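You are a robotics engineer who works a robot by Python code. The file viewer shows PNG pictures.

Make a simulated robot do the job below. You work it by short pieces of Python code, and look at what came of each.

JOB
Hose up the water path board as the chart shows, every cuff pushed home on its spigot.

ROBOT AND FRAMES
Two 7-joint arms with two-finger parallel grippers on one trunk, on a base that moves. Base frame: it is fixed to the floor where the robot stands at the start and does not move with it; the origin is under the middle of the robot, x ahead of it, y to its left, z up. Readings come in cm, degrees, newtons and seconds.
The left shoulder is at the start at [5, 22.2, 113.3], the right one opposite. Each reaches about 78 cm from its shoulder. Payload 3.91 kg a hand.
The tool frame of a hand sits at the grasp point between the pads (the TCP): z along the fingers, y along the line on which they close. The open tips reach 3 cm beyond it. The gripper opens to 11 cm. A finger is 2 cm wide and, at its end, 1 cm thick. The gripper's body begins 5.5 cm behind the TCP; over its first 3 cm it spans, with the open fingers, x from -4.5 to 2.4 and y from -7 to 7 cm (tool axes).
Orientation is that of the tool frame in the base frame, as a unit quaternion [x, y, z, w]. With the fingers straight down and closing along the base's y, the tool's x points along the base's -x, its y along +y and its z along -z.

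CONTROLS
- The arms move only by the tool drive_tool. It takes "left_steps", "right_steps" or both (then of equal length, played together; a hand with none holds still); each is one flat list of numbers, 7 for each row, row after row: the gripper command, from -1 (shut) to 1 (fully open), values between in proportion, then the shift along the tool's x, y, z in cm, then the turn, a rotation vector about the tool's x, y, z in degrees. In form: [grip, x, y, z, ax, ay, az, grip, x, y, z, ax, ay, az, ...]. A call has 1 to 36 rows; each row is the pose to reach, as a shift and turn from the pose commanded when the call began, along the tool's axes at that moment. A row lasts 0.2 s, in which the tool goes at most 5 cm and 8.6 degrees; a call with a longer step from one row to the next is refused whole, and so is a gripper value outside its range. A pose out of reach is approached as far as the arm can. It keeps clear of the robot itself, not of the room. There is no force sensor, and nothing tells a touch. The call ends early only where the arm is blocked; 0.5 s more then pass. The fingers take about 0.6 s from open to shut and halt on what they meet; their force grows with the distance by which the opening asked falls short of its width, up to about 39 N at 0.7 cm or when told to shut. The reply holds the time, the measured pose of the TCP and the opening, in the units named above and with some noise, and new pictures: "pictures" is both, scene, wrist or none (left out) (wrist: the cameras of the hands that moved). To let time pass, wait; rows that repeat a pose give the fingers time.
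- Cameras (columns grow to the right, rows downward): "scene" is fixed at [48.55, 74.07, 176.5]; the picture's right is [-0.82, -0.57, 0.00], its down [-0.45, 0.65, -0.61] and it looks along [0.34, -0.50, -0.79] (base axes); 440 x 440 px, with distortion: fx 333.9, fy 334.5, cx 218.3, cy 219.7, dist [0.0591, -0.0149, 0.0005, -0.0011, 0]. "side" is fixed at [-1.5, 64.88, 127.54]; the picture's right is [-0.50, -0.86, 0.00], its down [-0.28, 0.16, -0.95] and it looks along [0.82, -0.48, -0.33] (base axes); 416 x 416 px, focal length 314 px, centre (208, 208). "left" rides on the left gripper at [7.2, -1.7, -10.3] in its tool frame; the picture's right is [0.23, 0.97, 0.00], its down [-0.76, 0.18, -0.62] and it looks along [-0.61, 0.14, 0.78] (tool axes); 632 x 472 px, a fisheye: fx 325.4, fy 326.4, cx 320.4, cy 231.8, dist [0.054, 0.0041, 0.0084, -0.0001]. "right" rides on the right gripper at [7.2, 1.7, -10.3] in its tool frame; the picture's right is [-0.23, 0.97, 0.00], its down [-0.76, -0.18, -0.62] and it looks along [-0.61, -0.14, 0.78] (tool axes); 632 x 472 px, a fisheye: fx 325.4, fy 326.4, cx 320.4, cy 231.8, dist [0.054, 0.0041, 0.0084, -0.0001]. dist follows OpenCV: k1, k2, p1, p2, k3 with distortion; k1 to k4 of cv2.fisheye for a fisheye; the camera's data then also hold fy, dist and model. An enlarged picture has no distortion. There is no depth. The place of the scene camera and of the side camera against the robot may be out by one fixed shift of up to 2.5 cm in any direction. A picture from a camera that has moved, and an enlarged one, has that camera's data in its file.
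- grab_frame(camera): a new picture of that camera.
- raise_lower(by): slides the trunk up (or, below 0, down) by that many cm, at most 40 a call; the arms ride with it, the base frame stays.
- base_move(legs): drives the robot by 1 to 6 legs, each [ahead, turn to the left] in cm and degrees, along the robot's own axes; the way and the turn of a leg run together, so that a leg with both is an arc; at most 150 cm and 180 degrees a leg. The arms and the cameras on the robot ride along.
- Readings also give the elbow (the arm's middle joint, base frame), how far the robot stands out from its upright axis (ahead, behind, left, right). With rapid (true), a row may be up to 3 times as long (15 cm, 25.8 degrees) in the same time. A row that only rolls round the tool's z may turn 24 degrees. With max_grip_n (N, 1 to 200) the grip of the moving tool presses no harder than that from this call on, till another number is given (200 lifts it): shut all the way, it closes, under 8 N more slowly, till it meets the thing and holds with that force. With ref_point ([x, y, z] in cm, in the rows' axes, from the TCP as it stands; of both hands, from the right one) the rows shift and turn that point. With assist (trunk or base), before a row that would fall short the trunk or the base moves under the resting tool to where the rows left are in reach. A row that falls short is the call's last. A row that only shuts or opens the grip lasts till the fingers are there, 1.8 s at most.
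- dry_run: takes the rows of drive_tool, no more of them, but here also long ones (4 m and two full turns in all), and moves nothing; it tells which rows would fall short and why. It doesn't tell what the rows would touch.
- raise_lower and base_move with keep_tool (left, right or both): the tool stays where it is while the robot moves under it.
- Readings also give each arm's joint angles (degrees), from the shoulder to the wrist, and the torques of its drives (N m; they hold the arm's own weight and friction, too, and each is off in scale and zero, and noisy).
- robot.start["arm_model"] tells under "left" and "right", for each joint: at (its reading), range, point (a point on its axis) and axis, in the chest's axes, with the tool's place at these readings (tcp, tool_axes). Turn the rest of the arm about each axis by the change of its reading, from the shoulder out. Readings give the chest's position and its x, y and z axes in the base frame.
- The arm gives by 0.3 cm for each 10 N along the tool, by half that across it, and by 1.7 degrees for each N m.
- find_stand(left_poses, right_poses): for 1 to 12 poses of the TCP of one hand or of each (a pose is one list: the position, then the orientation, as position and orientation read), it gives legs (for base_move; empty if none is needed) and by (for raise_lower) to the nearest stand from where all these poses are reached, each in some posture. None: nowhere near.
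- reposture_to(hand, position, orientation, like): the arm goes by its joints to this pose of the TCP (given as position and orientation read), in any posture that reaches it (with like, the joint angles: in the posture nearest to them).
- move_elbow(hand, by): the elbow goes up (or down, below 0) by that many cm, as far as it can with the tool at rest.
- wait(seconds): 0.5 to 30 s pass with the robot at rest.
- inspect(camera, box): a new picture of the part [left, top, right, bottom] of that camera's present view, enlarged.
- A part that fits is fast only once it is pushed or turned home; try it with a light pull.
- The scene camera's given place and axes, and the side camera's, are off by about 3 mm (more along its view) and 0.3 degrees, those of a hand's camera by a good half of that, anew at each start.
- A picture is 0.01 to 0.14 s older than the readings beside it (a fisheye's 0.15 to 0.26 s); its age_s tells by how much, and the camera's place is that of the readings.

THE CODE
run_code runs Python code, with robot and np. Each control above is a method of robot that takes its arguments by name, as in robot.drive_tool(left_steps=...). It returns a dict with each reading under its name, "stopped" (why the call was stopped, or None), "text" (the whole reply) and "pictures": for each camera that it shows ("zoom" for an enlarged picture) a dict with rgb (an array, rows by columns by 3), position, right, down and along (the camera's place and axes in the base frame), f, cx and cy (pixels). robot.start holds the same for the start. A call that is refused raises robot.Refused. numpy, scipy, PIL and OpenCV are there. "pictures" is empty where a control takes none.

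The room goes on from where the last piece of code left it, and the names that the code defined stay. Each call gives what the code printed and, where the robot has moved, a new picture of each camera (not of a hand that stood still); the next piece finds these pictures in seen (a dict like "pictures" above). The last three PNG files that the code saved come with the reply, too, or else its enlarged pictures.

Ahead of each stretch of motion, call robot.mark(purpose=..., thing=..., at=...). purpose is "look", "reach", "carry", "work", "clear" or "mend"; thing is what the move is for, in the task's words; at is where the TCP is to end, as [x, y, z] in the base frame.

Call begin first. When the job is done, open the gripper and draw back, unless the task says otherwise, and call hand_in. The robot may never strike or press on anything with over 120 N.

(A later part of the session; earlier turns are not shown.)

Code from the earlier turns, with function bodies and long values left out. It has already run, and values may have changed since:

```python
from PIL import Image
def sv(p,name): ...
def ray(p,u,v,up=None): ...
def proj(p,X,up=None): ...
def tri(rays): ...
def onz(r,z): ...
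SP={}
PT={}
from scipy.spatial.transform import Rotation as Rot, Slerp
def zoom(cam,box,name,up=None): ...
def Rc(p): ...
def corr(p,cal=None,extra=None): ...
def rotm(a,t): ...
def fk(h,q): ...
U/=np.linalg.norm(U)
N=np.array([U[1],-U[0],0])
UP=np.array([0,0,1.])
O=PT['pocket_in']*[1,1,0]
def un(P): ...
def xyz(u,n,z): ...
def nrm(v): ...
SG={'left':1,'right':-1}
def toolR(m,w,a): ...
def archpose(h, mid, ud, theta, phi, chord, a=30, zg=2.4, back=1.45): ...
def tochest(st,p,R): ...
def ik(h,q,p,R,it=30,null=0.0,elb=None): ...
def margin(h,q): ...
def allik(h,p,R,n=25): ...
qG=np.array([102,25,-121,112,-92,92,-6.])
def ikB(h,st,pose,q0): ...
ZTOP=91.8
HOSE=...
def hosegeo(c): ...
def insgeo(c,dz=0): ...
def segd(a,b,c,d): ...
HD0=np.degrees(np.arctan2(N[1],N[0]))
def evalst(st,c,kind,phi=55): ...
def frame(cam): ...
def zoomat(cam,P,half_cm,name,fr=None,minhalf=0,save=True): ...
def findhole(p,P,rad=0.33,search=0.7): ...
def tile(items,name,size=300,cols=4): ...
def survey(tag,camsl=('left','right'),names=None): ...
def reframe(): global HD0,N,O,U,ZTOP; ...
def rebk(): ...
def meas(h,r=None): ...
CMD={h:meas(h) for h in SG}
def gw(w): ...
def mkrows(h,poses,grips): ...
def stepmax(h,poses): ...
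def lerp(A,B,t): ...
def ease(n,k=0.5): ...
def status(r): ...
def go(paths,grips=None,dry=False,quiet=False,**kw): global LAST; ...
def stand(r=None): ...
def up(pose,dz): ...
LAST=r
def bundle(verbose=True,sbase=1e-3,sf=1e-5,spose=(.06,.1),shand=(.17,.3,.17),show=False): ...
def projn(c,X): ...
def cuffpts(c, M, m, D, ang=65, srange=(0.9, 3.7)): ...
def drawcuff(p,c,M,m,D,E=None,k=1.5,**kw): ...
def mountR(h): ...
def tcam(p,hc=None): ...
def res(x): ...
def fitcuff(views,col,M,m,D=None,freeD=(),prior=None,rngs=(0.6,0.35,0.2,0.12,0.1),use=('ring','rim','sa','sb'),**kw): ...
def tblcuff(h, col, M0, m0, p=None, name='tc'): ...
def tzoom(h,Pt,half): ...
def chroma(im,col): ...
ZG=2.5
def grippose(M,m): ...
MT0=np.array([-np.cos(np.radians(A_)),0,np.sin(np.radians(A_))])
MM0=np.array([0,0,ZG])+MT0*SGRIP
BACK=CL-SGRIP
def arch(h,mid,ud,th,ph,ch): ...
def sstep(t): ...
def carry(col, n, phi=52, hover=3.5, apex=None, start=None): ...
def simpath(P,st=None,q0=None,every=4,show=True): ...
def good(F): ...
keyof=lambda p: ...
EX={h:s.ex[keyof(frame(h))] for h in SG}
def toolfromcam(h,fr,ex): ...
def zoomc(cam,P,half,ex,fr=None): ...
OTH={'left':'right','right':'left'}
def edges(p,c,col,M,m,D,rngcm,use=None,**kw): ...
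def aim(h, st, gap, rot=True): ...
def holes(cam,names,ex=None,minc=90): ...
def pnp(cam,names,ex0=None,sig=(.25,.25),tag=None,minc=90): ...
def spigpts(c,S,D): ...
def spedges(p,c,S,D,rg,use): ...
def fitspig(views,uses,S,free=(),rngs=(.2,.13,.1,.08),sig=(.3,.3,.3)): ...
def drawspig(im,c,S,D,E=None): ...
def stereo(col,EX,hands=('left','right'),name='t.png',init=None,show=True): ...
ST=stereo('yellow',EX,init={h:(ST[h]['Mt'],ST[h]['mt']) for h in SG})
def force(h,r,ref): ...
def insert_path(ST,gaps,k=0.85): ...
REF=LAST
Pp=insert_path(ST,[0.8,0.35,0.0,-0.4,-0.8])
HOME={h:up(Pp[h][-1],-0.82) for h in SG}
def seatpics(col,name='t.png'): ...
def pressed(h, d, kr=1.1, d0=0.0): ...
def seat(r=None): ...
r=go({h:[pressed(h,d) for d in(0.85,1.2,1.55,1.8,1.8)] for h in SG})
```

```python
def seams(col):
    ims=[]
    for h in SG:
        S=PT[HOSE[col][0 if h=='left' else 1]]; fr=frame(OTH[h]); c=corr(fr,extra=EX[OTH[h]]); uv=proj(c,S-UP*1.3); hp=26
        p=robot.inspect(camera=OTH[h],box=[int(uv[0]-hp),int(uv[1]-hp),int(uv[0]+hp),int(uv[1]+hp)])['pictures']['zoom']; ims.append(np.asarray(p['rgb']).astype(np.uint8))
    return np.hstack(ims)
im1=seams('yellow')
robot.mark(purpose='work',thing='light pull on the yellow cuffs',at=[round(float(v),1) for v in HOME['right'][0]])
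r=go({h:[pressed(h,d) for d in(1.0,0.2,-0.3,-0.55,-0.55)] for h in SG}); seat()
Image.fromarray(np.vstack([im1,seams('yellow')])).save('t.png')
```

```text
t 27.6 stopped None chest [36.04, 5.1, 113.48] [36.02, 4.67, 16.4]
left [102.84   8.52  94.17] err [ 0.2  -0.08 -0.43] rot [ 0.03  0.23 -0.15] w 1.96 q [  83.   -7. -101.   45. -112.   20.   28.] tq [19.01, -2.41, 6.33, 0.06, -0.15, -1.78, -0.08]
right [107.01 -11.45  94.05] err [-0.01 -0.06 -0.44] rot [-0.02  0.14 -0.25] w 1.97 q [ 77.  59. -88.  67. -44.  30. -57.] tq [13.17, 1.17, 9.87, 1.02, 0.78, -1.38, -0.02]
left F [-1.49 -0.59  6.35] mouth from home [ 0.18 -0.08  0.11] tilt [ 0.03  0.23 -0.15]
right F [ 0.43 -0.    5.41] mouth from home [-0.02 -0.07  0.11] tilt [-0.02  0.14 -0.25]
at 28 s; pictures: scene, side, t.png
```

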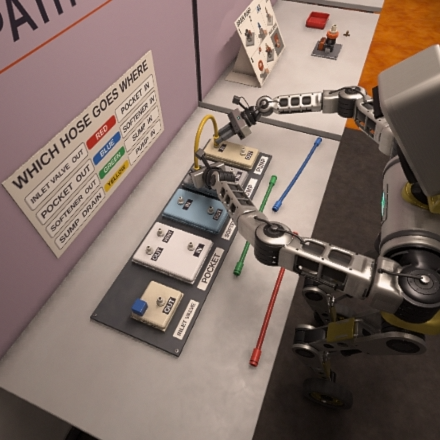

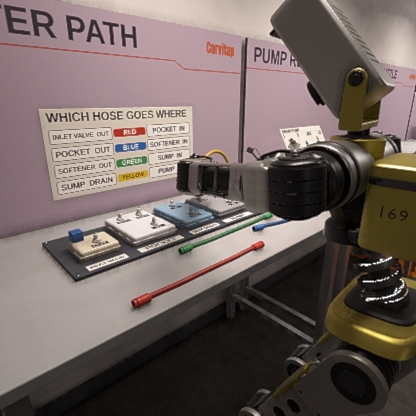

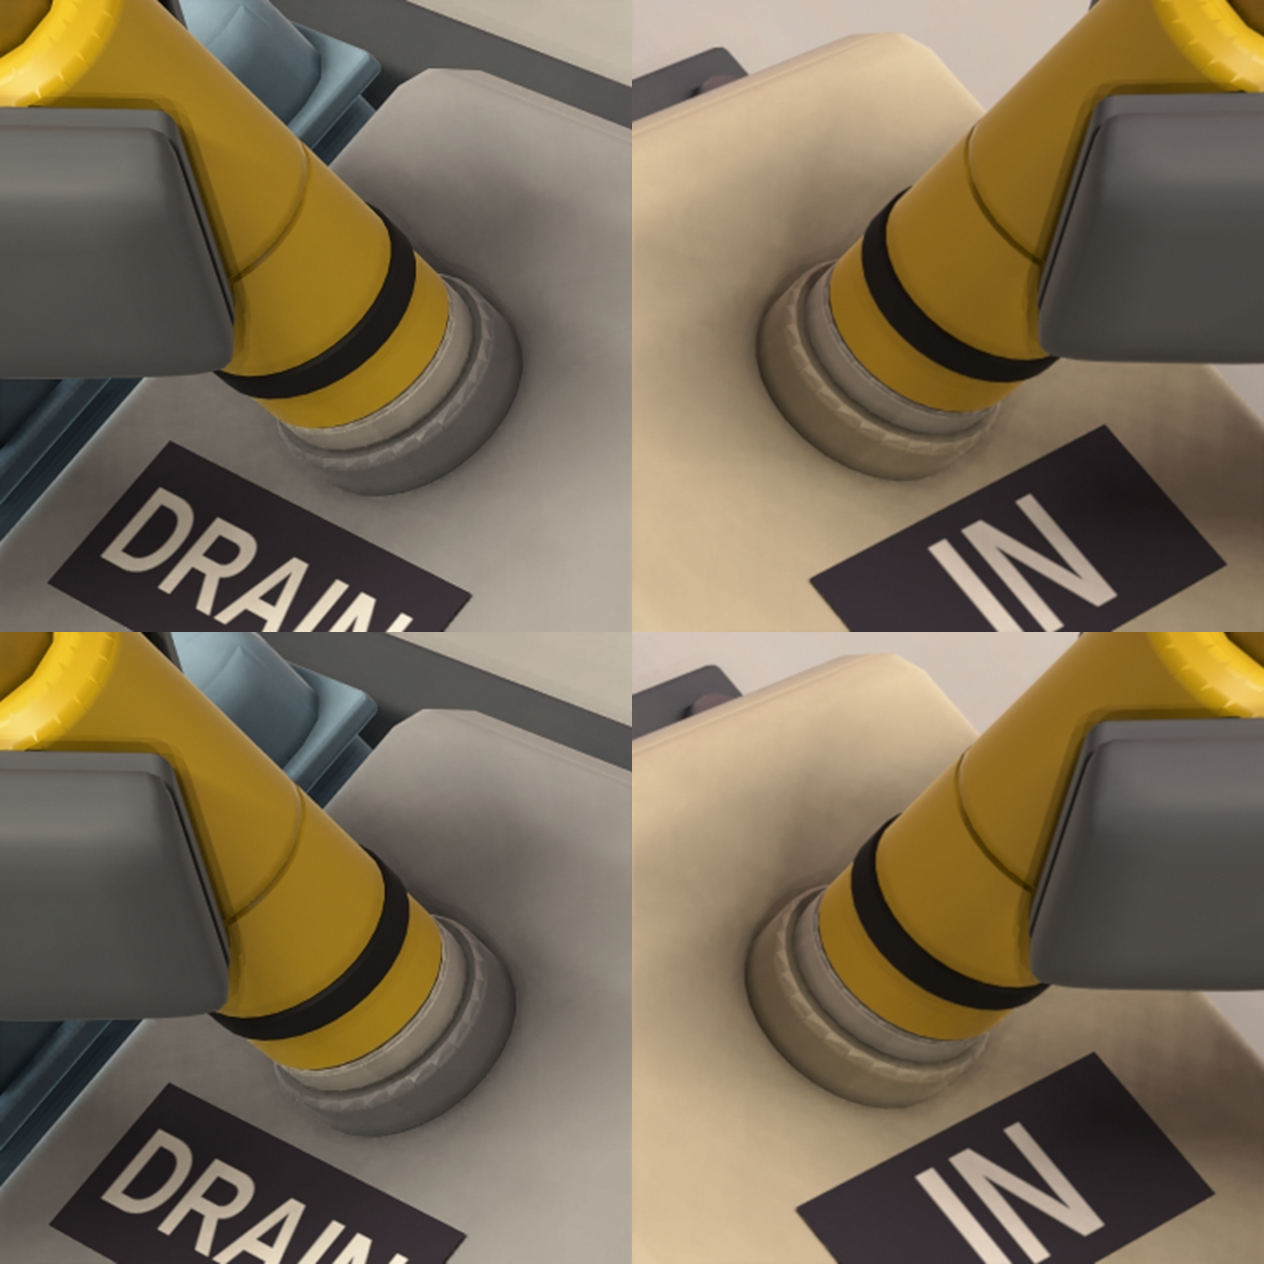

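```python
rebk()
def mouth0(col,h):
    mid,ud,L_=hosegeo(col); m=ud*SG[h]; M=PT[col+('L' if h=='left' else 'R')+'_back']+m*(4.1 if h=='left' else 3.55); M[2]=85.92; return M,m
def rotabout(pose,deg,c):
    Rz=rotm([0,0,1],np.radians(deg)); c=np.array([c[0],c[1],0.]); return Rz@(pose[0]-c)+c,Rz@pose[1]
def bez(p0,p1,p2,t): return (1-t)**2*p0+2*t*(1-t)*p1+t*t*p2
def leave(h,target,n,back=5.0,via=None):
    # relax, open, slide off along the fingers, then flow to the target
    p,R=up(HOME[h],0.1); P=[(p,R),(p,R)]+[(p-R[:,2]*d,R) for d in(0.6,2.4,back)]
    A=P[-1]; c=A[0]-R[:,2]*6+(via if via is not None else 0)
    for i in range(1,n+1):
        t=i/n; tp=1-(1-t)**1.5; P.append((bez(A[0],c,target[0],tp),lerp(A,target,0.5*t+0.5*sstep(t))[1]))
    return P
GO=gw(4.8)
CF={h:mouth0('blue',h) for h in SG}; GP={h:grippose(*CF[h]) for h in SG}
for h in SG: print(h,un(CF[h][0]),CF[h][1])
rb=LAST['robot x, y, heading']
for turn in(-26,-30,-34):
    st=(*stand()[:2],stand()[2]+turn,113.2); print(turn,[(np.round(ikB(h,st,up(GP[h],dz),qG)[0])) for dz in(0,) for h in SG])
TURN=-31
Pl={h:leave(h,rotabout(up(GP[h],11),-TURN,rb),17) for h in SG}
for h in SG: print(h,np.array([un(p[0]+p[1][:,2]*3) for p in Pl[h][3::2]]).round(1).tolist())
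print(simpath(Pl)); go(Pl,{h:[-1]+[GO]*(len(Pl[h])-1) for h in SG},dry=True)
```

```text
left [-26.89 -18.84  85.92] [-0.07  1.    0.  ]
right [-69.81 -24.74  85.92] [ 0.07 -1.   -0.  ]
-26 [array([  95.,   -7., -114.,   74.,  -77.,   98.,    1.]), array([  93.,   49., -110.,   96., -115.,   89.,  -53.])]
-30 [array([  96.,   -2., -116.,   79.,  -76.,   96.,    4.]), array([  93.,   42., -111.,   92., -113.,   88.,  -54.])]
-34 [array([  98.,    4., -117.,   84.,  -75.,   95.,    7.]), array([  93.,   35., -111.,   87., -112.,   87.,  -56.])]
left [[-27.1, 9.5, 93.9], [-25.0, 6.8, 95.5], [-23.4, 4.4, 96.0], [-21.3, 1.3, 96.1], [-18.9, -2.3, 96.2], [-16.3, -6.2, 96.2], [-13.7, -10.0, 96.2], [-11.2, -13.6, 96.3], [-9.2, -16.5, 96.4], [-8.1, -18.2, 96.5]]
right [[-46.9, 9.7, 93.7], [-48.8, 7.1, 95.4], [-49.1, 5.5, 95.9], [-48.9, 3.8, 96.1], [-48.2, 2.2, 96.2], [-47.3, 0.6, 96.2], [-46.2, -0.7, 96.2], [-45.1, -1.8, 96.3], [-44.1, -2.6, 96.4], [-43.5, -3.1, 96.5]]
left 3 [  82.    0.  -95.   57. -126.   26.   37.] 0.0 [34. 20. -4.]
left 7 [  89.    9.  -95.   74. -115.   42.   31.] 0.0 [35. 25. -1.]
left 11 [ 96.  11. -94.  79. -96.  66.  16.] 0.0 [34. 26.  3.]
left 15 [103.   8. -99.  80. -81.  88.   9.] 0.0 [34. 24.  6.]
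left 19 [ 110.    4. -110.   83.  -67.   99.    4.] 0.0 [33. 22. 10.]
right 3 [ 75.  63. -84.  71. -48.  31. -55.] 0.0 [ 20. -48.  -4.]
right 7 [ 81.  70. -84.  78. -62.  44. -50.] 0.0 [ 17. -49.  -2.]
right 11 [ 89.  66. -85.  82. -82.  65. -50.] 0.0 [ 19. -49.  -0.]
right 15 [ 97.  57. -92.  88. -97.  84. -54.] 0.0 [ 23. -46.   2.]
right 19 [ 104.   46. -104.   93. -103.   95.  -58.] 0.0 [ 27. -42.   5.]
{'left': (14, array([ 112.18,    0.9 , -113.96,   83.06,  -62.84,  101.19,    1.61])), 'right': (19, array([ 106.82,   41.89, -109.81,   93.5 , -103.84,   96.35,  -59.61]))}
{'left': array([2.6, 6.9]), 'right': array([2.6, 8.2])}
every row is in reach
at 28 s; pictures: scene, side
```

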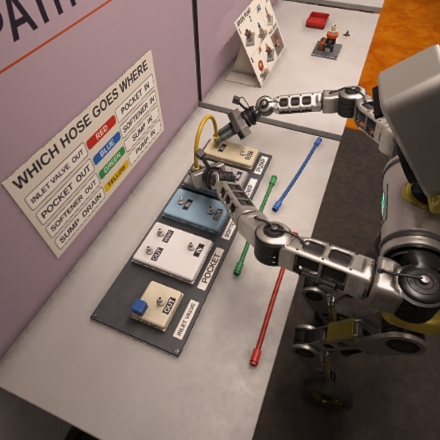

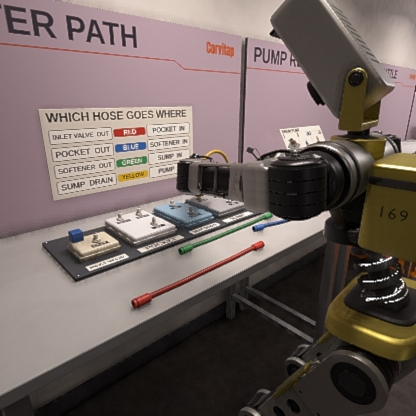

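```python
def boxpts(x,y,z,st=1.0):
    g=[np.linspace(a,b,max(2,int(np.ceil((b-a)/st))+1)) for a,b in(x,y,z)]; G=np.stack(np.meshgrid(*g),-1).reshape(-1,3)
    m=(G[:,0]==x[0])|(G[:,0]==x[1])|(G[:,1]==y[0])|(G[:,1]==y[1])|(G[:,2]==z[0])|(G[:,2]==z[1]); return G[m]
def handpts(h,w):
    F_=[boxpts((-1,1),(w/2,w/2+1),(0,3)),boxpts((-1,1),(-w/2-1,-w/2),(0,3)),boxpts((-1.1,1.1),(w/2,w/2+1.6),(-5.5,0)),boxpts((-1.1,1.1),(-w/2-1.6,-w/2),(-5.5,0))]
    B=[boxpts((-2.4,2.4),(-5.7,5.7),(-11,-5.5)),boxpts((-4.5,-2.4),(-3.5,3.5),(-11,-5.5)),boxpts((5.7,10.5),(-1.9*SG[h]-2.2,-1.9*SG[h]+2.2),(-14,-9)),boxpts((-4.2,4.2),(-4.2,4.2),(-24,-11),1.5)]
    return np.vstack(F_),np.vstack(B)
def archpts(col):
    a,b=[PT[k]*[1,1,0]+UP*(ZTOP-1.62) for k in HOSE[col]]; mid=(a+b)/2; ud=nrm(a-b); hw=np.linalg.norm(a-b)/2
    t=np.linspace(0,np.pi,40)[:,None]; Hh=13.0 if hw<10 else 12.3
    arc=mid+UP*3.95+ud*hw*np.cos(t)*(1+0.1*np.sin(t))+UP*Hh*np.sin(t)
    return np.vstack([arc]+[q+UP*np.linspace(0,3.95,6)[:,None] for q in(a,b)])
from scipy.spatial import cKDTree
def clearance(P,done,w=4.8,skip=0,label=''):
    obs=[PT[k]-UP*np.array([.5,1.2,1.9])[:,None] for k in SP]; T1=cKDTree(np.vstack(obs))
    T2=cKDTree(np.vstack([archpts(c) for c in done])) if done else None
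    for h in P:
        Fp,Bp=handpts(h,w); out=[]
        for p,R in P[h][skip:]:
            X=np.vstack([Fp,Bp])@R.T+p; u=(X-O)@U; n=(X-O)@N
            floor=np.where((n>-7)&(n<15)&(u<26)&(u>-51),ZTOP-2.4,np.where((n>-10.5)&(n<17)&(u<29)&(u>-53),86.2,84.9)); floor=np.where((u>21)&(u<25.5)&(n>1.5)&(n<6),92.5,floor)
            out.append((T1.query(X)[0].min()-.65,(T2.query(X)[0].min()-1.05) if T2 else 99,(X[:,2]-floor).min()))
        out=np.array(out); print(label,h,'spigots %.1f@%d arches %.1f@%d floor %.1f@%d'%tuple(v for j in range(3) for v in(out[:,j].min(),out[:,j].argmin()+skip)))
clearance(Pl,['yellow'],skip=4)
robot.mark(purpose='clear',thing='yellow hose',at=[round(float(v),1) for v in Pl['right'][-1][0]])
r=go(Pl,{h:[-1]+[GO]*(len(Pl[h])-1) for h in SG})
```

```text
left spigots 4.3@11 arches 3.1@4 floor 4.9@4
 right spigots 3.3@9 arches 2.9@4 floor 4.8@4
t 32.7 stopped None chest [35.82, 5.21, 113.13] [36.01, 4.66, 16.4]
left [72.9  20.02 99.09] err [-0.04 -0.06  0.  ] rot [-0.27 -0.03 -0.22] w 4.75 q [ 111.    1. -112.   82.  -64.  102.    2.] tq [12.55, 1.99, 4.67, -1.61, 0.15, 0.53, 0.09]
right [93.16 -9.14 99.14] err [-0.16 -0.12  0.05] rot [-0.    0.05 -0.16] w 4.77 q [ 110.   41. -114.   93. -101.   94.  -60.] tq [9.92, -2.17, 6.11, -1.91, -0.45, 0.38, -0.1]
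at 33 s; pictures: scene, right, left, side
```

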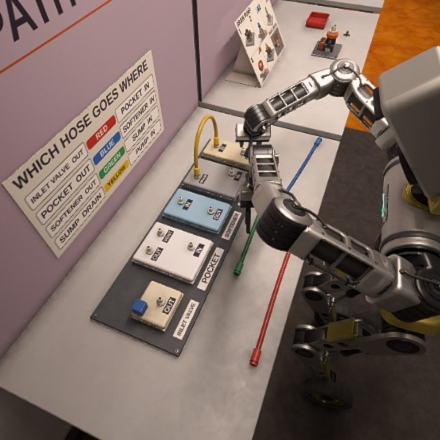

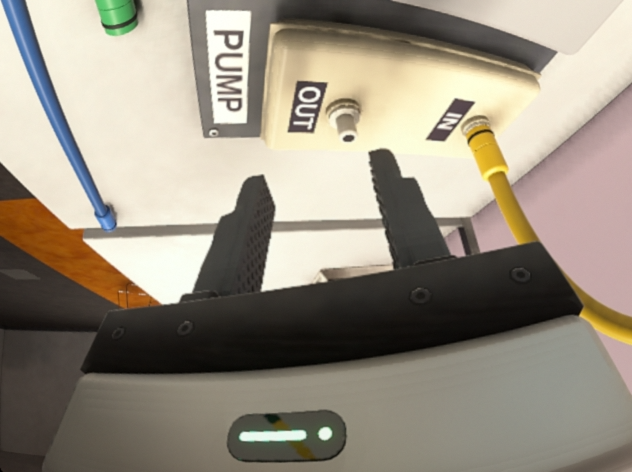

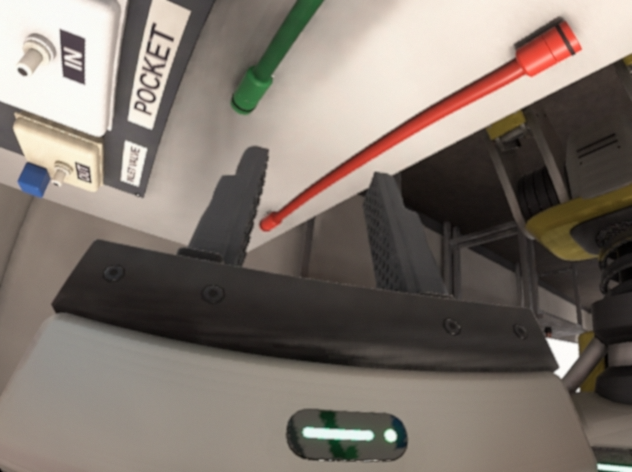

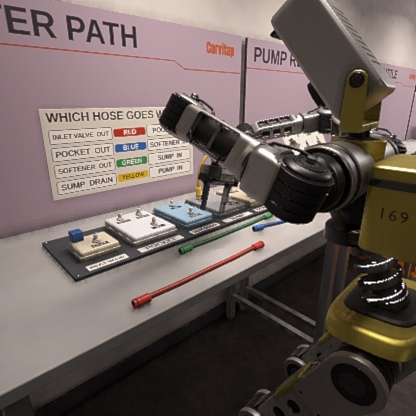

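```python
def turn(legs):
    global LAST
    a=LAST['robot x, y, heading']; r=robot.base_move(legs=legs); b=r['robot x, y, heading']; LAST=r
    if r['stopped']: print('STOPPED',r['text'])
    Rz=rotm([0,0,1],np.radians(b[2]-a[2]))
    for h in SG: CMD[h]=(Rz@(CMD[h][0]-[a[0],a[1],0])+[b[0],b[1],0],Rz@CMD[h][1])
    status(r)
robot.mark(purpose='reach',thing='blue hose, both cuffs',at=[round(float(v),1) for v in GP['right'][0]])
turn([[0,TURN]])
def look_cuffs(col):
    ims=[]
    for h in SG:
        M1,m1,e,k,im=tblcuff(h,col,*CF[h]); print(h,'mouth',un(M1),'moved',M1-CF[h][0],'dir',np.degrees(np.arctan2(m1@N,m1@U*SG[h])).round(1),round(e,3),k); ims.append(im)
        if k>=45: CF[h]=(M1,m1); GP[h]=grippose(M1,m1)
        else: print('POOR FIT',h)
    Image.fromarray(np.hstack(ims)).save('t.png')
look_cuffs('blue')
```

```text
t 34.8 stopped None chest [35.82, 5.2, 113.13] [35.9, 5.37, -14.6]
left [75.33 -1.29 99.08] err [-0.17 -0.86 -0.01] rot [ 0.01  0.15 -0.18] w 4.75 q [ 111.    1. -112.   82.  -64.  103.    2.] tq [12.41, 1.74, 4.44, -1.67, 0.02, 0.5, -0.06]
right [ 77.75 -36.56  99.21] err [-0.23 -0.69  0.12] rot [ 0.08 -0.05 -0.13] w 4.77 q [ 110.   41. -114.   93. -101.   94.  -59.] tq [9.91, -1.95, 6.33, -1.95, -0.4, 0.4, -0.06]
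left mouth [-26.   -18.46  85.79] moved [ 0.19  0.94 -0.13] dir 8.3 0.004 70
right mouth [-69.27 -24.7   85.88] moved [-0.08  0.54 -0.04] dir -7.7 0.003 70
at 35 s; pictures: scene, right, left, side, t.png
```

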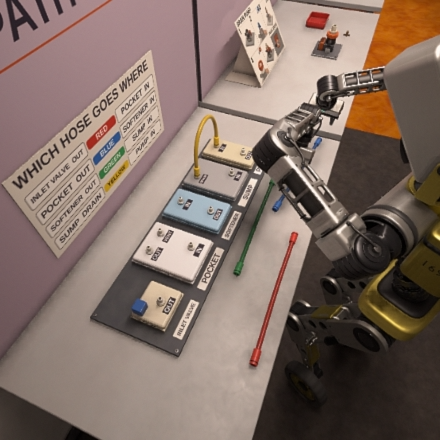

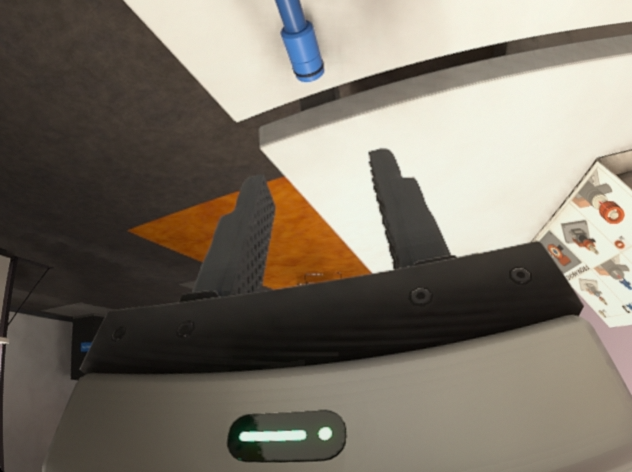

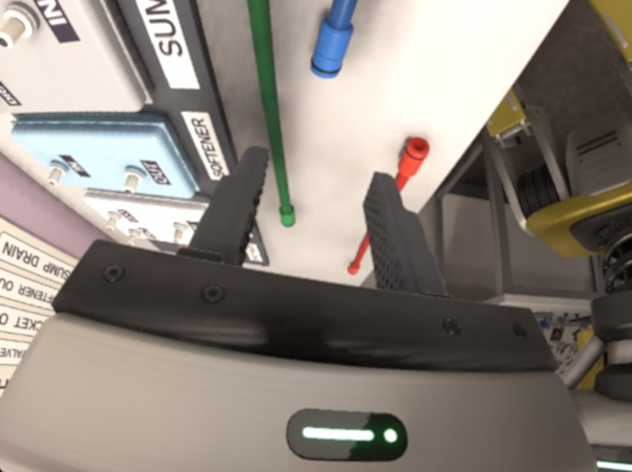

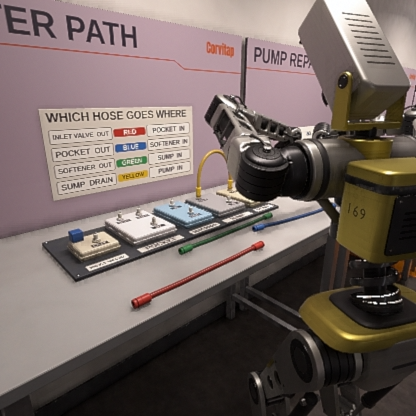

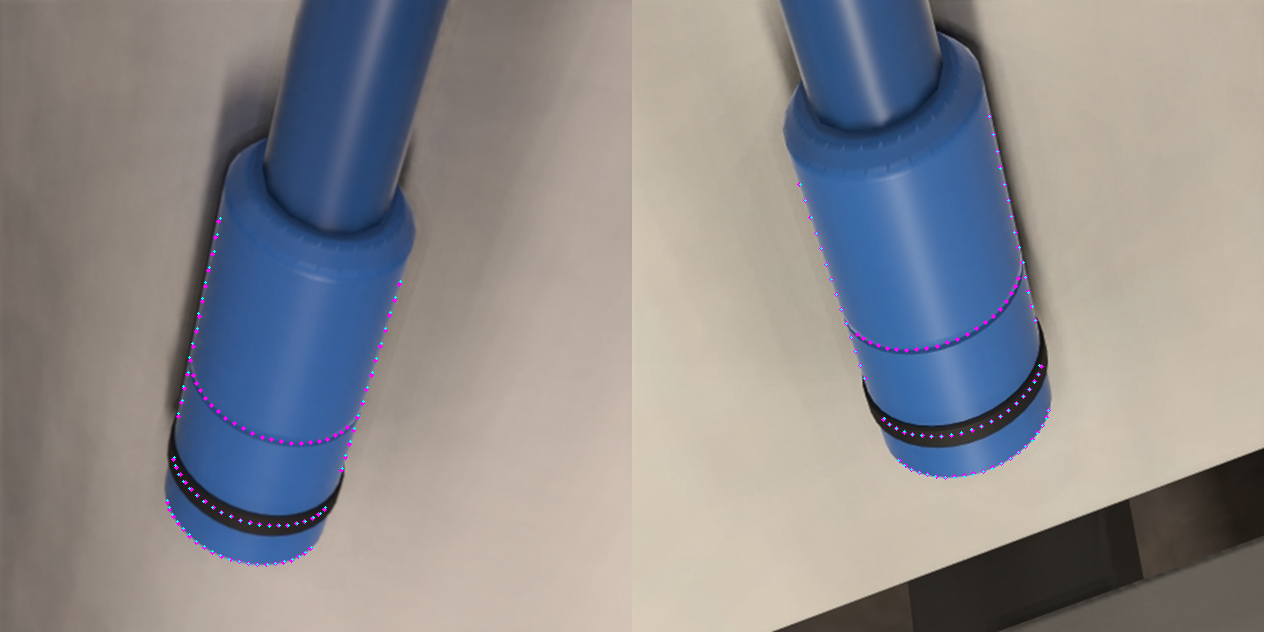

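```python
def turn(legs):
    global LAST
    a=LAST['robot x, y, heading']; ca=np.array(LAST['chest position'])*[1,1,0]; r=robot.base_move(legs=legs); b=r['robot x, y, heading']; cb=np.array(r['chest position'])*[1,1,0]; LAST=r
    if r['stopped']: print('STOPPED',r['text'])
    Rz=rotm([0,0,1],np.radians(b[2]-a[2]))
    for h in SG: CMD[h]=(Rz@(CMD[h][0]-ca)+cb,Rz@CMD[h][1])
    status(r)
sh=np.array([-0.1,-0.75,0])
for h in SG:
    CMD[h]=(CMD[h][0]+sh,CMD[h][1]); CF[h]=(CF[h][0]+sh,CF[h][1]); GP[h]=grippose(*CF[h])
Pd={h:[lerp(CMD[h],up(GP[h],1.5),t) for t in ease(6,.6)] for h in SG}
r=go(Pd,{h:[gw(4.6)]*6 for h in SG}); look_cuffs('blue')
```

```text
t 36.3 stopped None chest [35.83, 5.21, 113.13] [35.9, 5.37, -14.6]
left [75.54 -1.05 89.62] err [-0.12 -0.1   0.16] rot [ 0.17  0.08 -0.05] w 4.56 q [ 101.   -1. -118.   81.  -71.   95.    3.] tq [12.26, 0.28, 4.41, -1.36, 0.04, 0.39, -0.03]
right [ 77.7  -36.88  89.54] err [-0.2  -0.09 -0.  ] rot [ 0.07 -0.23 -0.29] w 4.61 q [  99.   40. -117.   92. -109.   86.  -54.] tq [10.31, -0.28, 6.04, -1.1, -0.4, 0.35, -0.1]
left mouth [-26.84 -18.66  85.44] moved [ 0.07 -0.11 -0.35] dir 8.2 0.003 68
right mouth [-69.93 -24.88  85.76] moved [ 0.06  0.07 -0.12] dir -7.5 0.003 56
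at 36 s; pictures: scene, right, left, side, t.png
```

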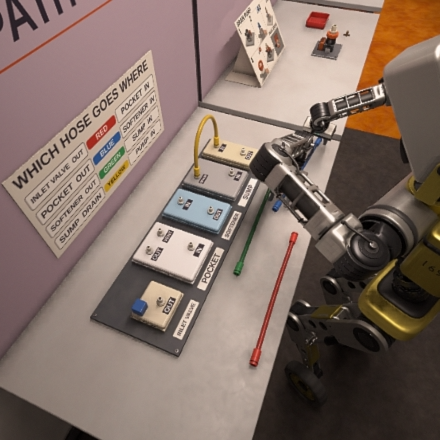

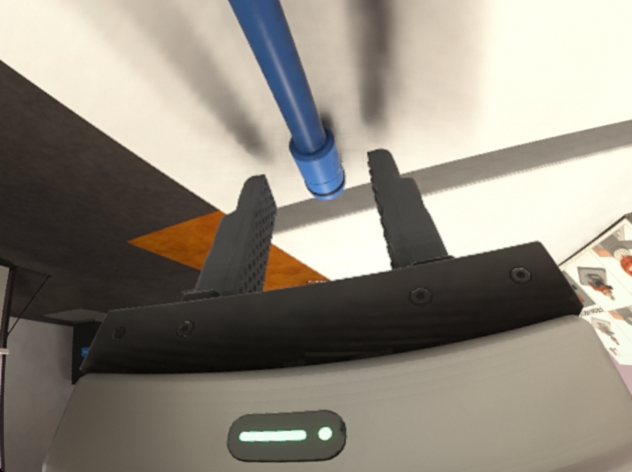

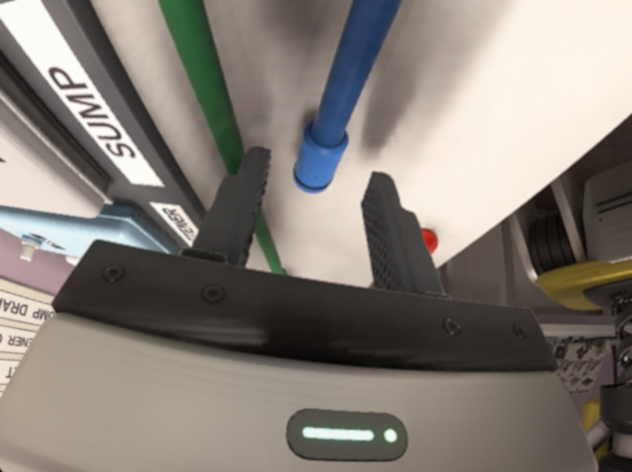

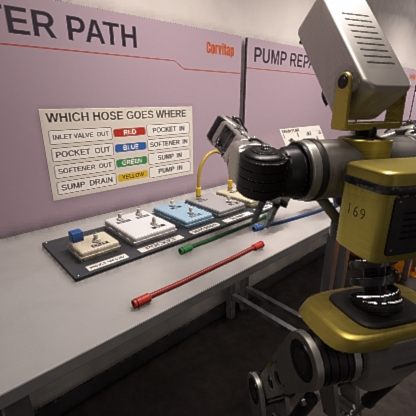

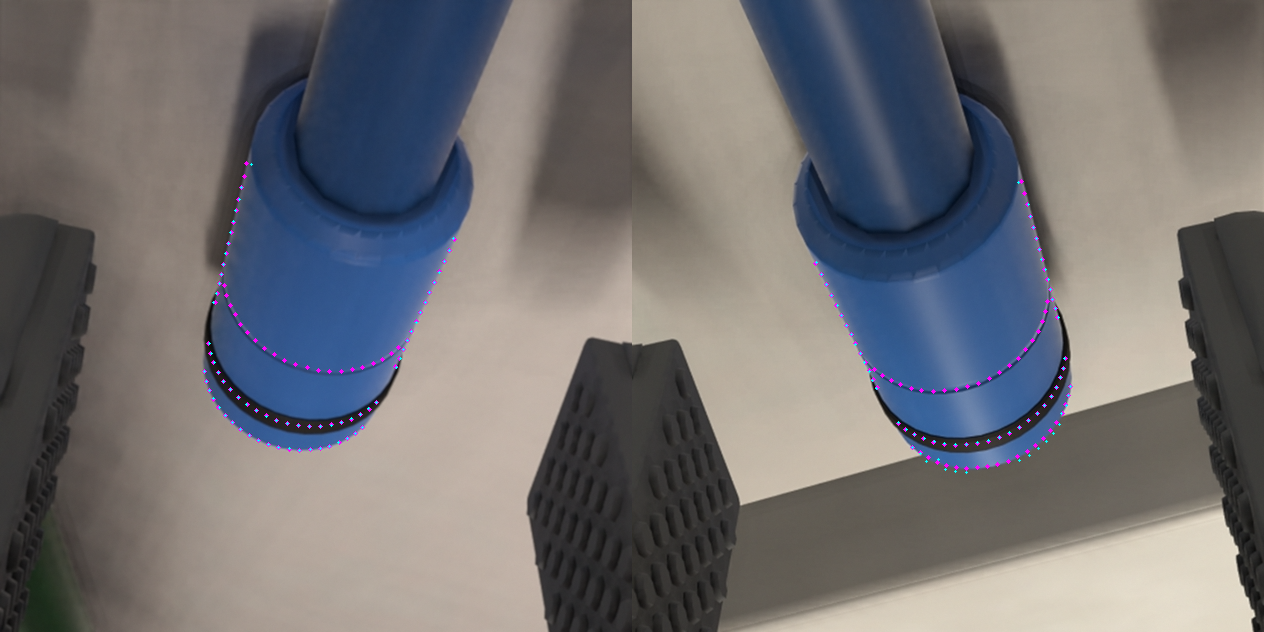

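```python
look_cuffs('blue')
for h in SG:
    fr=frame(h); print(h,toolfromcam(h,fr,np.zeros(6))[0]-CMD[h][0])
```

```text
left mouth [-26.83 -18.66  85.44] moved [-0.    0.01 -0.01] dir 8.2 0.003 68
right mouth [-69.92 -24.88  85.77] moved [-0.    0.    0.01] dir -7.5 0.005 55
left [-0.09 -0.29  0.14]
right [-0.18  0.24  0.03]
at 36 s; pictures: t.png
```

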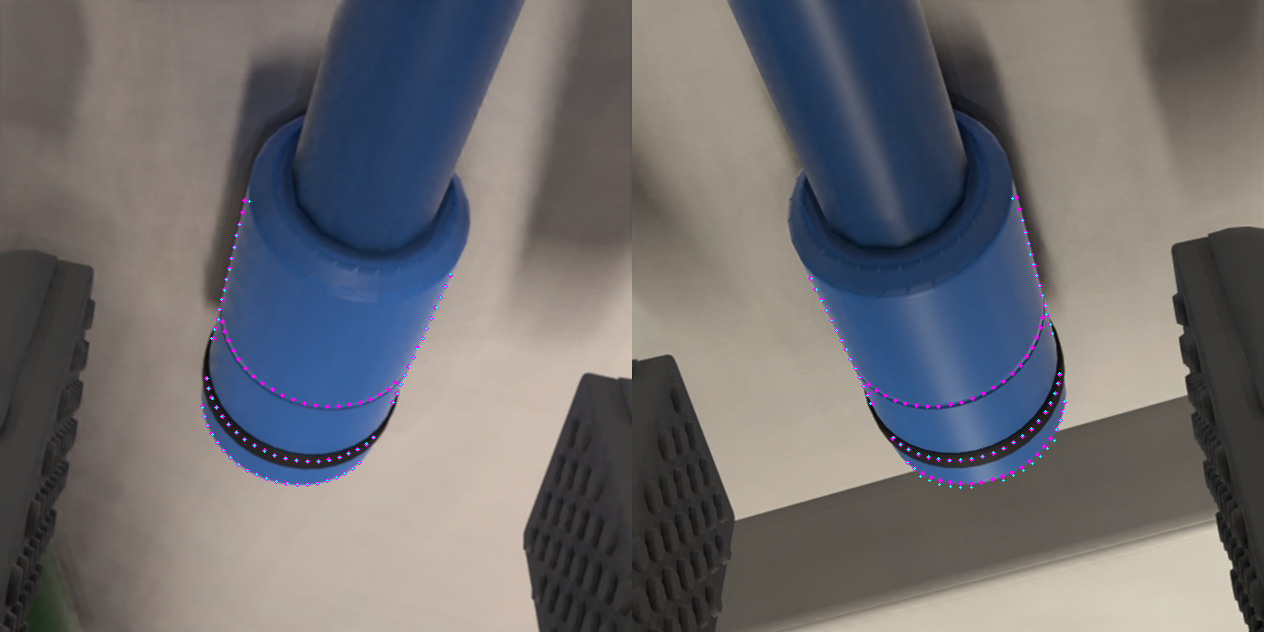

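```python
GP['left']=up(GP['left'],0.07)
r=go({h:[lerp(CMD[h],GP[h],.6),GP[h],GP[h],GP[h]] for h in SG},{h:[gw(4.2),gw(3.4),gw(2.6),-1] for h in SG})
ZC=85.92; ZCOL=ZTOP-1.62
for dh in(0,4,8,12,16):
    st=(35.82,5.2,HD0+dh,113.2); line=[]
    for c,kind,phi in[('blue','i',52),('red','g',0),('red','i',52),('red','i',44),('red','i',38),('green','g',0),('green','i',50)]:
        m,out,dd=evalst(st,c,kind,phi); line.append(f'{c}-{kind}{phi}: {out[0][0]:.0f}/{out[1][0]:.0f}')
    print(dh,*line)
```

```text
t 38.0 stopped None chest [35.73, 5.26, 113.2] [35.9, 5.37, -14.6]
left [75.6  -1.24 88.11] err [-0.14 -0.2   0.44] rot [ 0.35  0.07 -0.07] w 1.95 q [  99.   -2. -119.   79.  -72.   94.    3.] tq [9.75, -0.09, 3.06, -0.94, -0.08, -0.46, -0.02]
right [ 77.67 -36.59  88.06] err [-0.28  0.13  0.13] rot [-0.2  -0.05 -0.08] w 1.94 q [  98.   39. -118.   91. -110.   84.  -53.] tq [9.86, -1.73, 6.01, -0.7, -0.16, -0.21, -0.03]
0 blue-i52: 53/40 red-g0: 8/15 red-i52: 59/10 red-i44: 62/18 red-i38: 55/28 green-g0: 23/22 green-i50: 23/42
4 blue-i52: 47/35 red-g0: 11/19 red-i52: 63/8 red-i44: 58/15 red-i38: 51/25 green-g0: 23/21 green-i50: 25/38
8 blue-i52: 41/32 red-g0: 15/22 red-i52: 62/6 red-i44: 53/13 red-i38: 45/22 green-g0: 22/20 green-i50: 27/35
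12 blue-i52: 33/29 red-g0: 18/25 red-i52: 57/5 red-i44: 48/11 red-i38: 39/19 green-g0: 22/18 green-i50: 30/32
16 blue-i52: 23/27 red-g0: 20/26 red-i52: 52/3 red-i44: 42/9 red-i38: 32/17 green-g0: 19/16 green-i50: 34/29
at 38 s; pictures: scene, right, left, side
```

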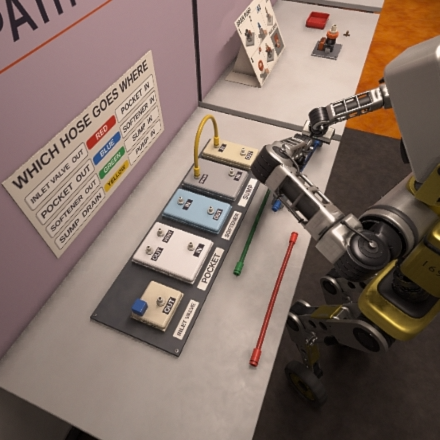

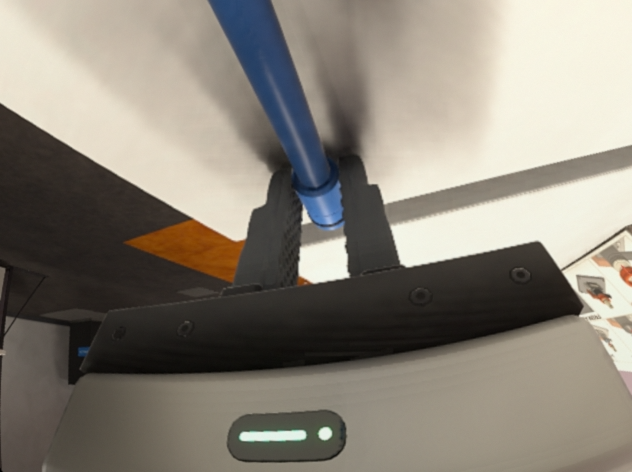

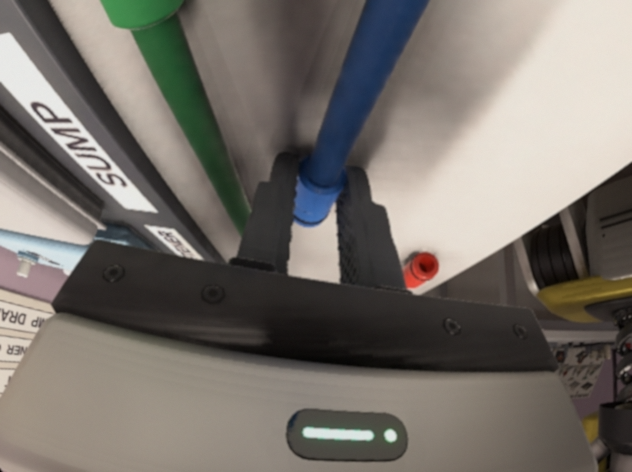

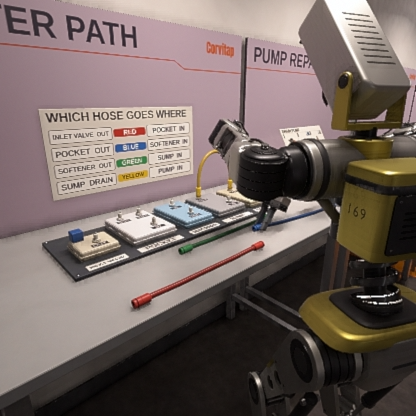

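```python
def carry(end,n,phi=52,apex=0,lift=0.55,t0=0.12):
    B={h:CMD[h][0]+CMD[h][1]@(np.array([0,0,ZG])-MT0*BACK) for h in SG}
    mid0=(B['left']+B['right'])/2; d=B['left']-B['right']; Lh=np.linalg.norm(d); ud0=nrm([d[0],d[1],0])
    mid1,ud1,ch1=end; P={h:[] for h in SG}; phi=phi if isinstance(phi,dict) else {h:phi for h in SG}
    off={h:(CMD[h][0]-arch(h,mid0,ud0,0,0,Lh)[0],Rot.from_matrix(CMD[h][1]@arch(h,mid0,ud0,0,0,Lh)[1].T).as_rotvec()) for h in SG}
    for t in np.arange(1,n+1)/n:
        tb=np.clip((t-0.03)/0.92,0,1); tb=0.6*tb+0.4*sstep(tb); th=90*tb; f=(0.5*sstep((t-0.15)/0.8)+0.5*np.clip((t-0.15)/0.8,0,1))
        ch=Lh*np.sinc(th/180); ch+=(ch1-Lh*2/np.pi)*tb**2
        tr=sstep((t-t0)/(1-t0)); mid=mid0+(mid1-mid0)*tr; mid[2]=mid0[2]+(mid1[2]-mid0[2])*(1-(1-min(t/lift,1))**2)+apex*np.sin(np.pi*t)
        ud=nrm(ud0+(ud1-ud0)*tr)
        for h in SG:
            p,R=arch(h,mid,ud,th,phi[h]*f,ch); k=1-sstep(t/0.4)
            P[h].append((p+off[h][0]*k,Rot.from_rotvec(off[h][1]*k).as_matrix()@R))
    return P
TURN=36.5; piv=LAST['chest position']
mid1,ud1,ch1=insgeo('blue',1.62+4.5)
Rz=rotm([0,0,1],np.radians(-TURN)); c0=np.array([piv[0],piv[1],0])
P=carry((Rz@(mid1-12*N-c0)+c0,Rz@ud1,ch1),20)
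for h in SG: print(h,np.array([un(p[0]+p[1][:,2]*3) for p in P[h][1::3]]).round(1).tolist())
print(simpath(P)); clearance(P,['yellow'],w=2,skip=2)
SW={h:[rotabout(P[h][-1],a,piv) for a in np.linspace(0,TURN+2,20)] for h in SG}; clearance(SW,['yellow'],w=2,label='sweep')
go(P,dry=True)
```

```text
left [[-29.3, -19.0, 89.8], [-29.3, -17.5, 94.9], [-29.4, -13.1, 97.9], [-29.8, -7.6, 98.8], [-30.7, -2.7, 98.7], [-31.6, 0.5, 98.6], [-32.2, 1.4, 98.7]]
right [[-67.5, -24.6, 90.0], [-66.5, -24.0, 95.0], [-63.5, -22.2, 97.9], [-59.2, -19.4, 98.8], [-54.5, -15.8, 98.7], [-50.5, -12.4, 98.6], [-48.7, -10.7, 98.7]]
left 3 [ 109.   11. -111.   93.  -72.   90.    4.] 0.0 [33. 26.  9.]
left 7 [ 113.   29. -105.  106.  -84.   77.    4.] 0.0 [30. 35. 10.]
left 11 [101.  47. -97. 108. -98.  57.  -0.] 0.0 [26. 43.  4.]
left 15 [ 87.  53. -88. 101. -95.  38.  -6.] 0.0 [25. 45. -1.]
left 19 [ 79.  52. -82.  97. -89.  30.  -8.] 0.0 [24. 45. -3.]
right 3 [ 103.   46. -107.   89.  -97.   89.  -65.] 0.0 [ 27. -42.   5.]
right 7 [103.  53. -97.  91. -84.  81. -57.] 0.0 [ 24. -45.   4.]
right 11 [ 95.  59. -90. 103. -88.  59. -26.] 0.0 [ 22. -47.   1.]
right 15 [  85.   55.  -86.  114. -122.   45.   27.] 0.0 [ 24. -45.  -2.]
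right 19 [  74.   47.  -78.  115. -144.   50.   53.] 0.0 [ 26. -43.  -6.]
{'left': (20, array([ 79.32,  52.34, -82.1 ,  96.51, -89.41,  30.42,  -8.22])), 'right': (20, array([  74.07,   47.38,  -78.06,  115.4 , -143.85,   50.48,   53.32]))}
 left spigots 6.2@19 arches 6.6@19 floor 6.5@2
 right spigots 12.5@19 arches 20.3@19 floor 6.7@2
sweep left spigots 5.9@15 arches 5.6@2 floor 8.4@0
sweep right spigots 5.9@19 arches 10.0@13 floor 8.4@4
{'left': array([2.5, 6.6]), 'right': array([2.5, 8.5])}
every row is in reach
at 38 s; pictures: scene, side
```

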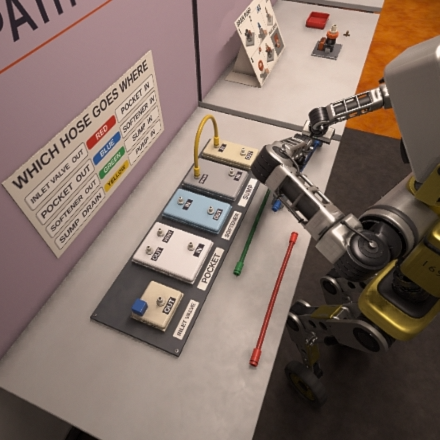

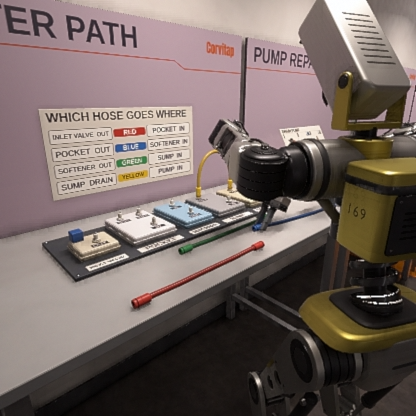

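```python
P=carry((Rz@(mid1-12*N-c0)+c0,Rz@ud1,ch1),22)
HOV={h:arch(h,mid1,ud1,90,52,ch1) for h in SG}
robot.mark(purpose='carry',thing='blue hose to POCKET OUT and SOFTENER IN',at=[round(float(v),1) for v in HOV['right'][0]])
r=go(P)
if not r['stopped'] and min(r['left_width'],r['right_width'])>1.7:
    turn([[0,TURN]])
```

```text
t 42.9 stopped None chest [36.0, 5.15, 113.15] [35.89, 5.37, -14.6]
left [ 94.98   3.82 100.03] err [-0.09 -0.22 -0.14] rot [ 0.06  0.22 -0.24] w 1.95 q [ 91.  52. -98.  97. -82.  23.  -9.] tq [11.42, 0.1, 6.84, 0.45, 0.22, -0.91, -0.04]
right [ 85.02 -17.61 100.43] err [-0.19 -0.08  0.26] rot [ 0.32  0.15 -0.23] w 1.96 q [  85.   48.  -91.  116. -145.   47.   62.] tq [9.07, -0.07, 7.43, 0.24, -0.49, -0.7, -0.1]
t 45.2 stopped None chest [35.99, 5.17, 113.15] [35.91, 5.01, 21.3]
left [ 84.47  38.95 100.07] err [-0.03  0.04 -0.1 ] rot [-0.1   0.26 -0.1 ] w 1.94 q [ 91.  52. -98.  97. -82.  23.  -9.] tq [11.82, -0.44, 6.98, 0.14, 0.24, -0.94, -0.05]
right [ 89.16  15.59 100.25] err [ 0.01 -0.07  0.08] rot [ 0.08  0.25 -0.2 ] w 1.96 q [  85.   48.  -91.  116. -145.   47.   62.] tq [9.23, -0.15, 7.56, 0.23, -0.57, -0.47, -0.04]
at 45 s; pictures: scene, right, left, side
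```

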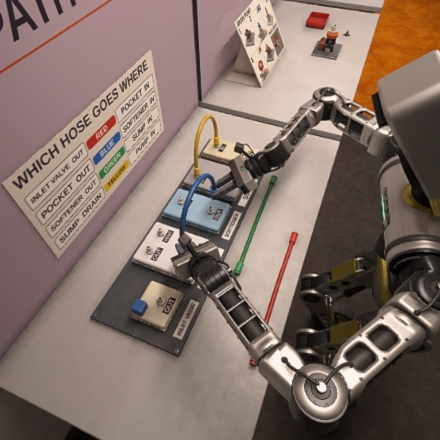

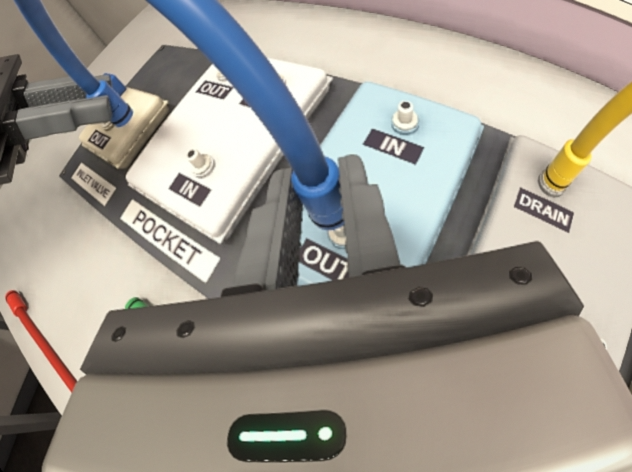

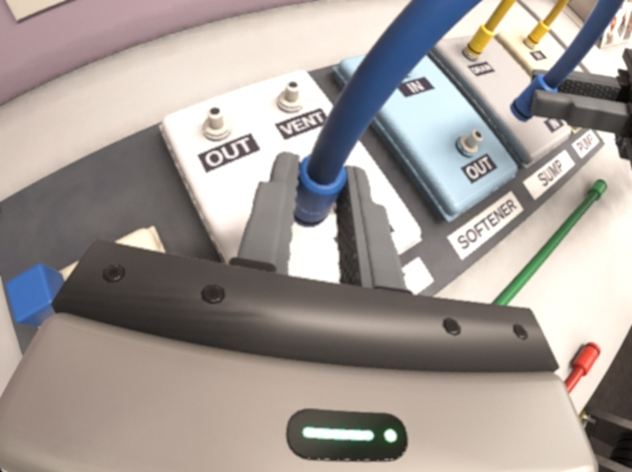

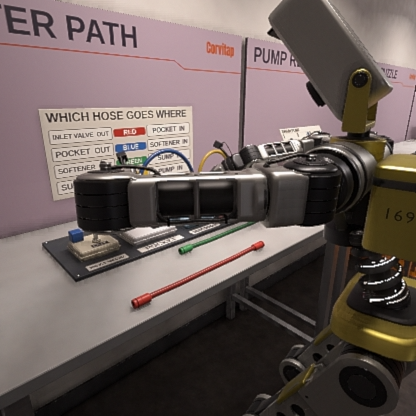

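```python
it=[]
for h,nm in(('left',['pocket_out','pocket_vent','soft_out']),('right',['soft_in','pocket_in'])):
    EX[h],i=pnp(h,nm,None,sig=(.2,.25)); it+=i
MM1=np.array([-2.38,0,3.85])
T={}
for h in SG:
    te=toolfromcam(h,frame(h),EX[h])[0]-CMD[h][0]; print(h,'tool err',te)
    R=HOV[h][1]; S=PT[HOSE['blue'][0 if h=='left' else 1]]; T[h]=(S+UP*1.8-R@MM1-te*0.7,R)
Pa={h:[(bez(CMD[h][0],np.r_[T[h][0][:2],CMD[h][0][2]],T[h][0],t),lerp(CMD[h],T[h],t)[1]) for t in ease(8,.5)] for h in SG}
clearance(Pa,['yellow'],w=2); clearance({h:[up(T[h],-3.5)] for h in SG},['yellow'],w=4.8,label='seated, open')
r=go(Pa)
for h,nm in(('left',['pocket_vent','pocket_in','soft_in','soft_out']),('right',['pocket_out','pocket_vent','pocket_in','valve_out'])):
    EX[h],i=pnp(h,nm,EX[h],sig=(.15,.2)); it+=i
tile(it,'h.png')
ST=stereo('blue',EX,init={h:(MM1,MT0) for h in SG})
```

```text
left pnp [-0.09  0.09 -0.1   0.1   0.06  0.07] {'pocket_out': 0.01, 'pocket_vent': 0.01, 'soft_out': 0.0}
right pnp [ 0.07 -0.07 -0.02 -0.05 -0.04 -0.05] {'soft_in': 0.0, 'pocket_in': 0.0}
left tool err [ 0.03  0.09 -0.01]
right tool err [-0.02 -0.05  0.2 ]
 left spigots 3.4@7 arches 30.8@7 floor 5.8@7
 right spigots 3.3@7 arches 3.6@7 floor 5.7@7
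seated, open left spigots 1.7@0 arches 29.7@0 floor 2.3@0
seated, open right spigots 1.8@0 arches 3.5@0 floor 2.2@0
t 47.3 stopped None chest [35.88, 5.2, 113.45] [35.91, 5.01, 21.3]
left [95.9  41.93 97.31] err [-0.01 -0.03 -0.26] rot [-0.13  0.32  0.07] w 1.94 q [ 80.  30. -83.  56. -63.  34. -41.] tq [15.08, 0.52, 5.51, 1.33, 0.39, -0.73, 0.01]
right [100.67  18.85  97.5 ] err [-0.16 -0.04  0.09] rot [ 0.09  0.24 -0.09] w 1.96 q [  85.   36.  -94.   83. -129.   28.   42.] tq [11.82, -0.19, 7.78, 0.58, -0.25, -0.83, -0.04]
left pnp [ 0.07  0.07  0.05  0.06 -0.02 -0.11] {'pocket_vent': 0.01, 'soft_in': 0.01, 'soft_out': 0.0}
right pnp [ 0.24 -0.03  0.01 -0.15 -0.16 -0.33] {'pocket_vent': 0.0, 'pocket_in': 0.0, 'valve_out': 0.0}
    left spigot in left shift [0.01 0.   0.  ] 0.008 25
    left spigot in right shift [ 0.03  0.   -0.  ] 0.008 52
left M-S [0.05 0.06 1.75] m [-0.01  0.02 -1.  ] in tool [-2.43 -0.03  3.86] [-0.87 -0.01  0.49] 0.01 86
    right spigot in right shift [-0.03 -0.1  -0.04] 0.013 21
    right spigot in left shift [ 0. -0.  0.] 0.008 52
right M-S [ 0.   -0.07  1.87] m [-0.01 -0.02 -1.  ] in tool [-2.48  0.    3.87] [-0.88  0.01  0.48] 0.008 86
at 47 s; pictures: scene, right, left, side, h.png, t.png
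```

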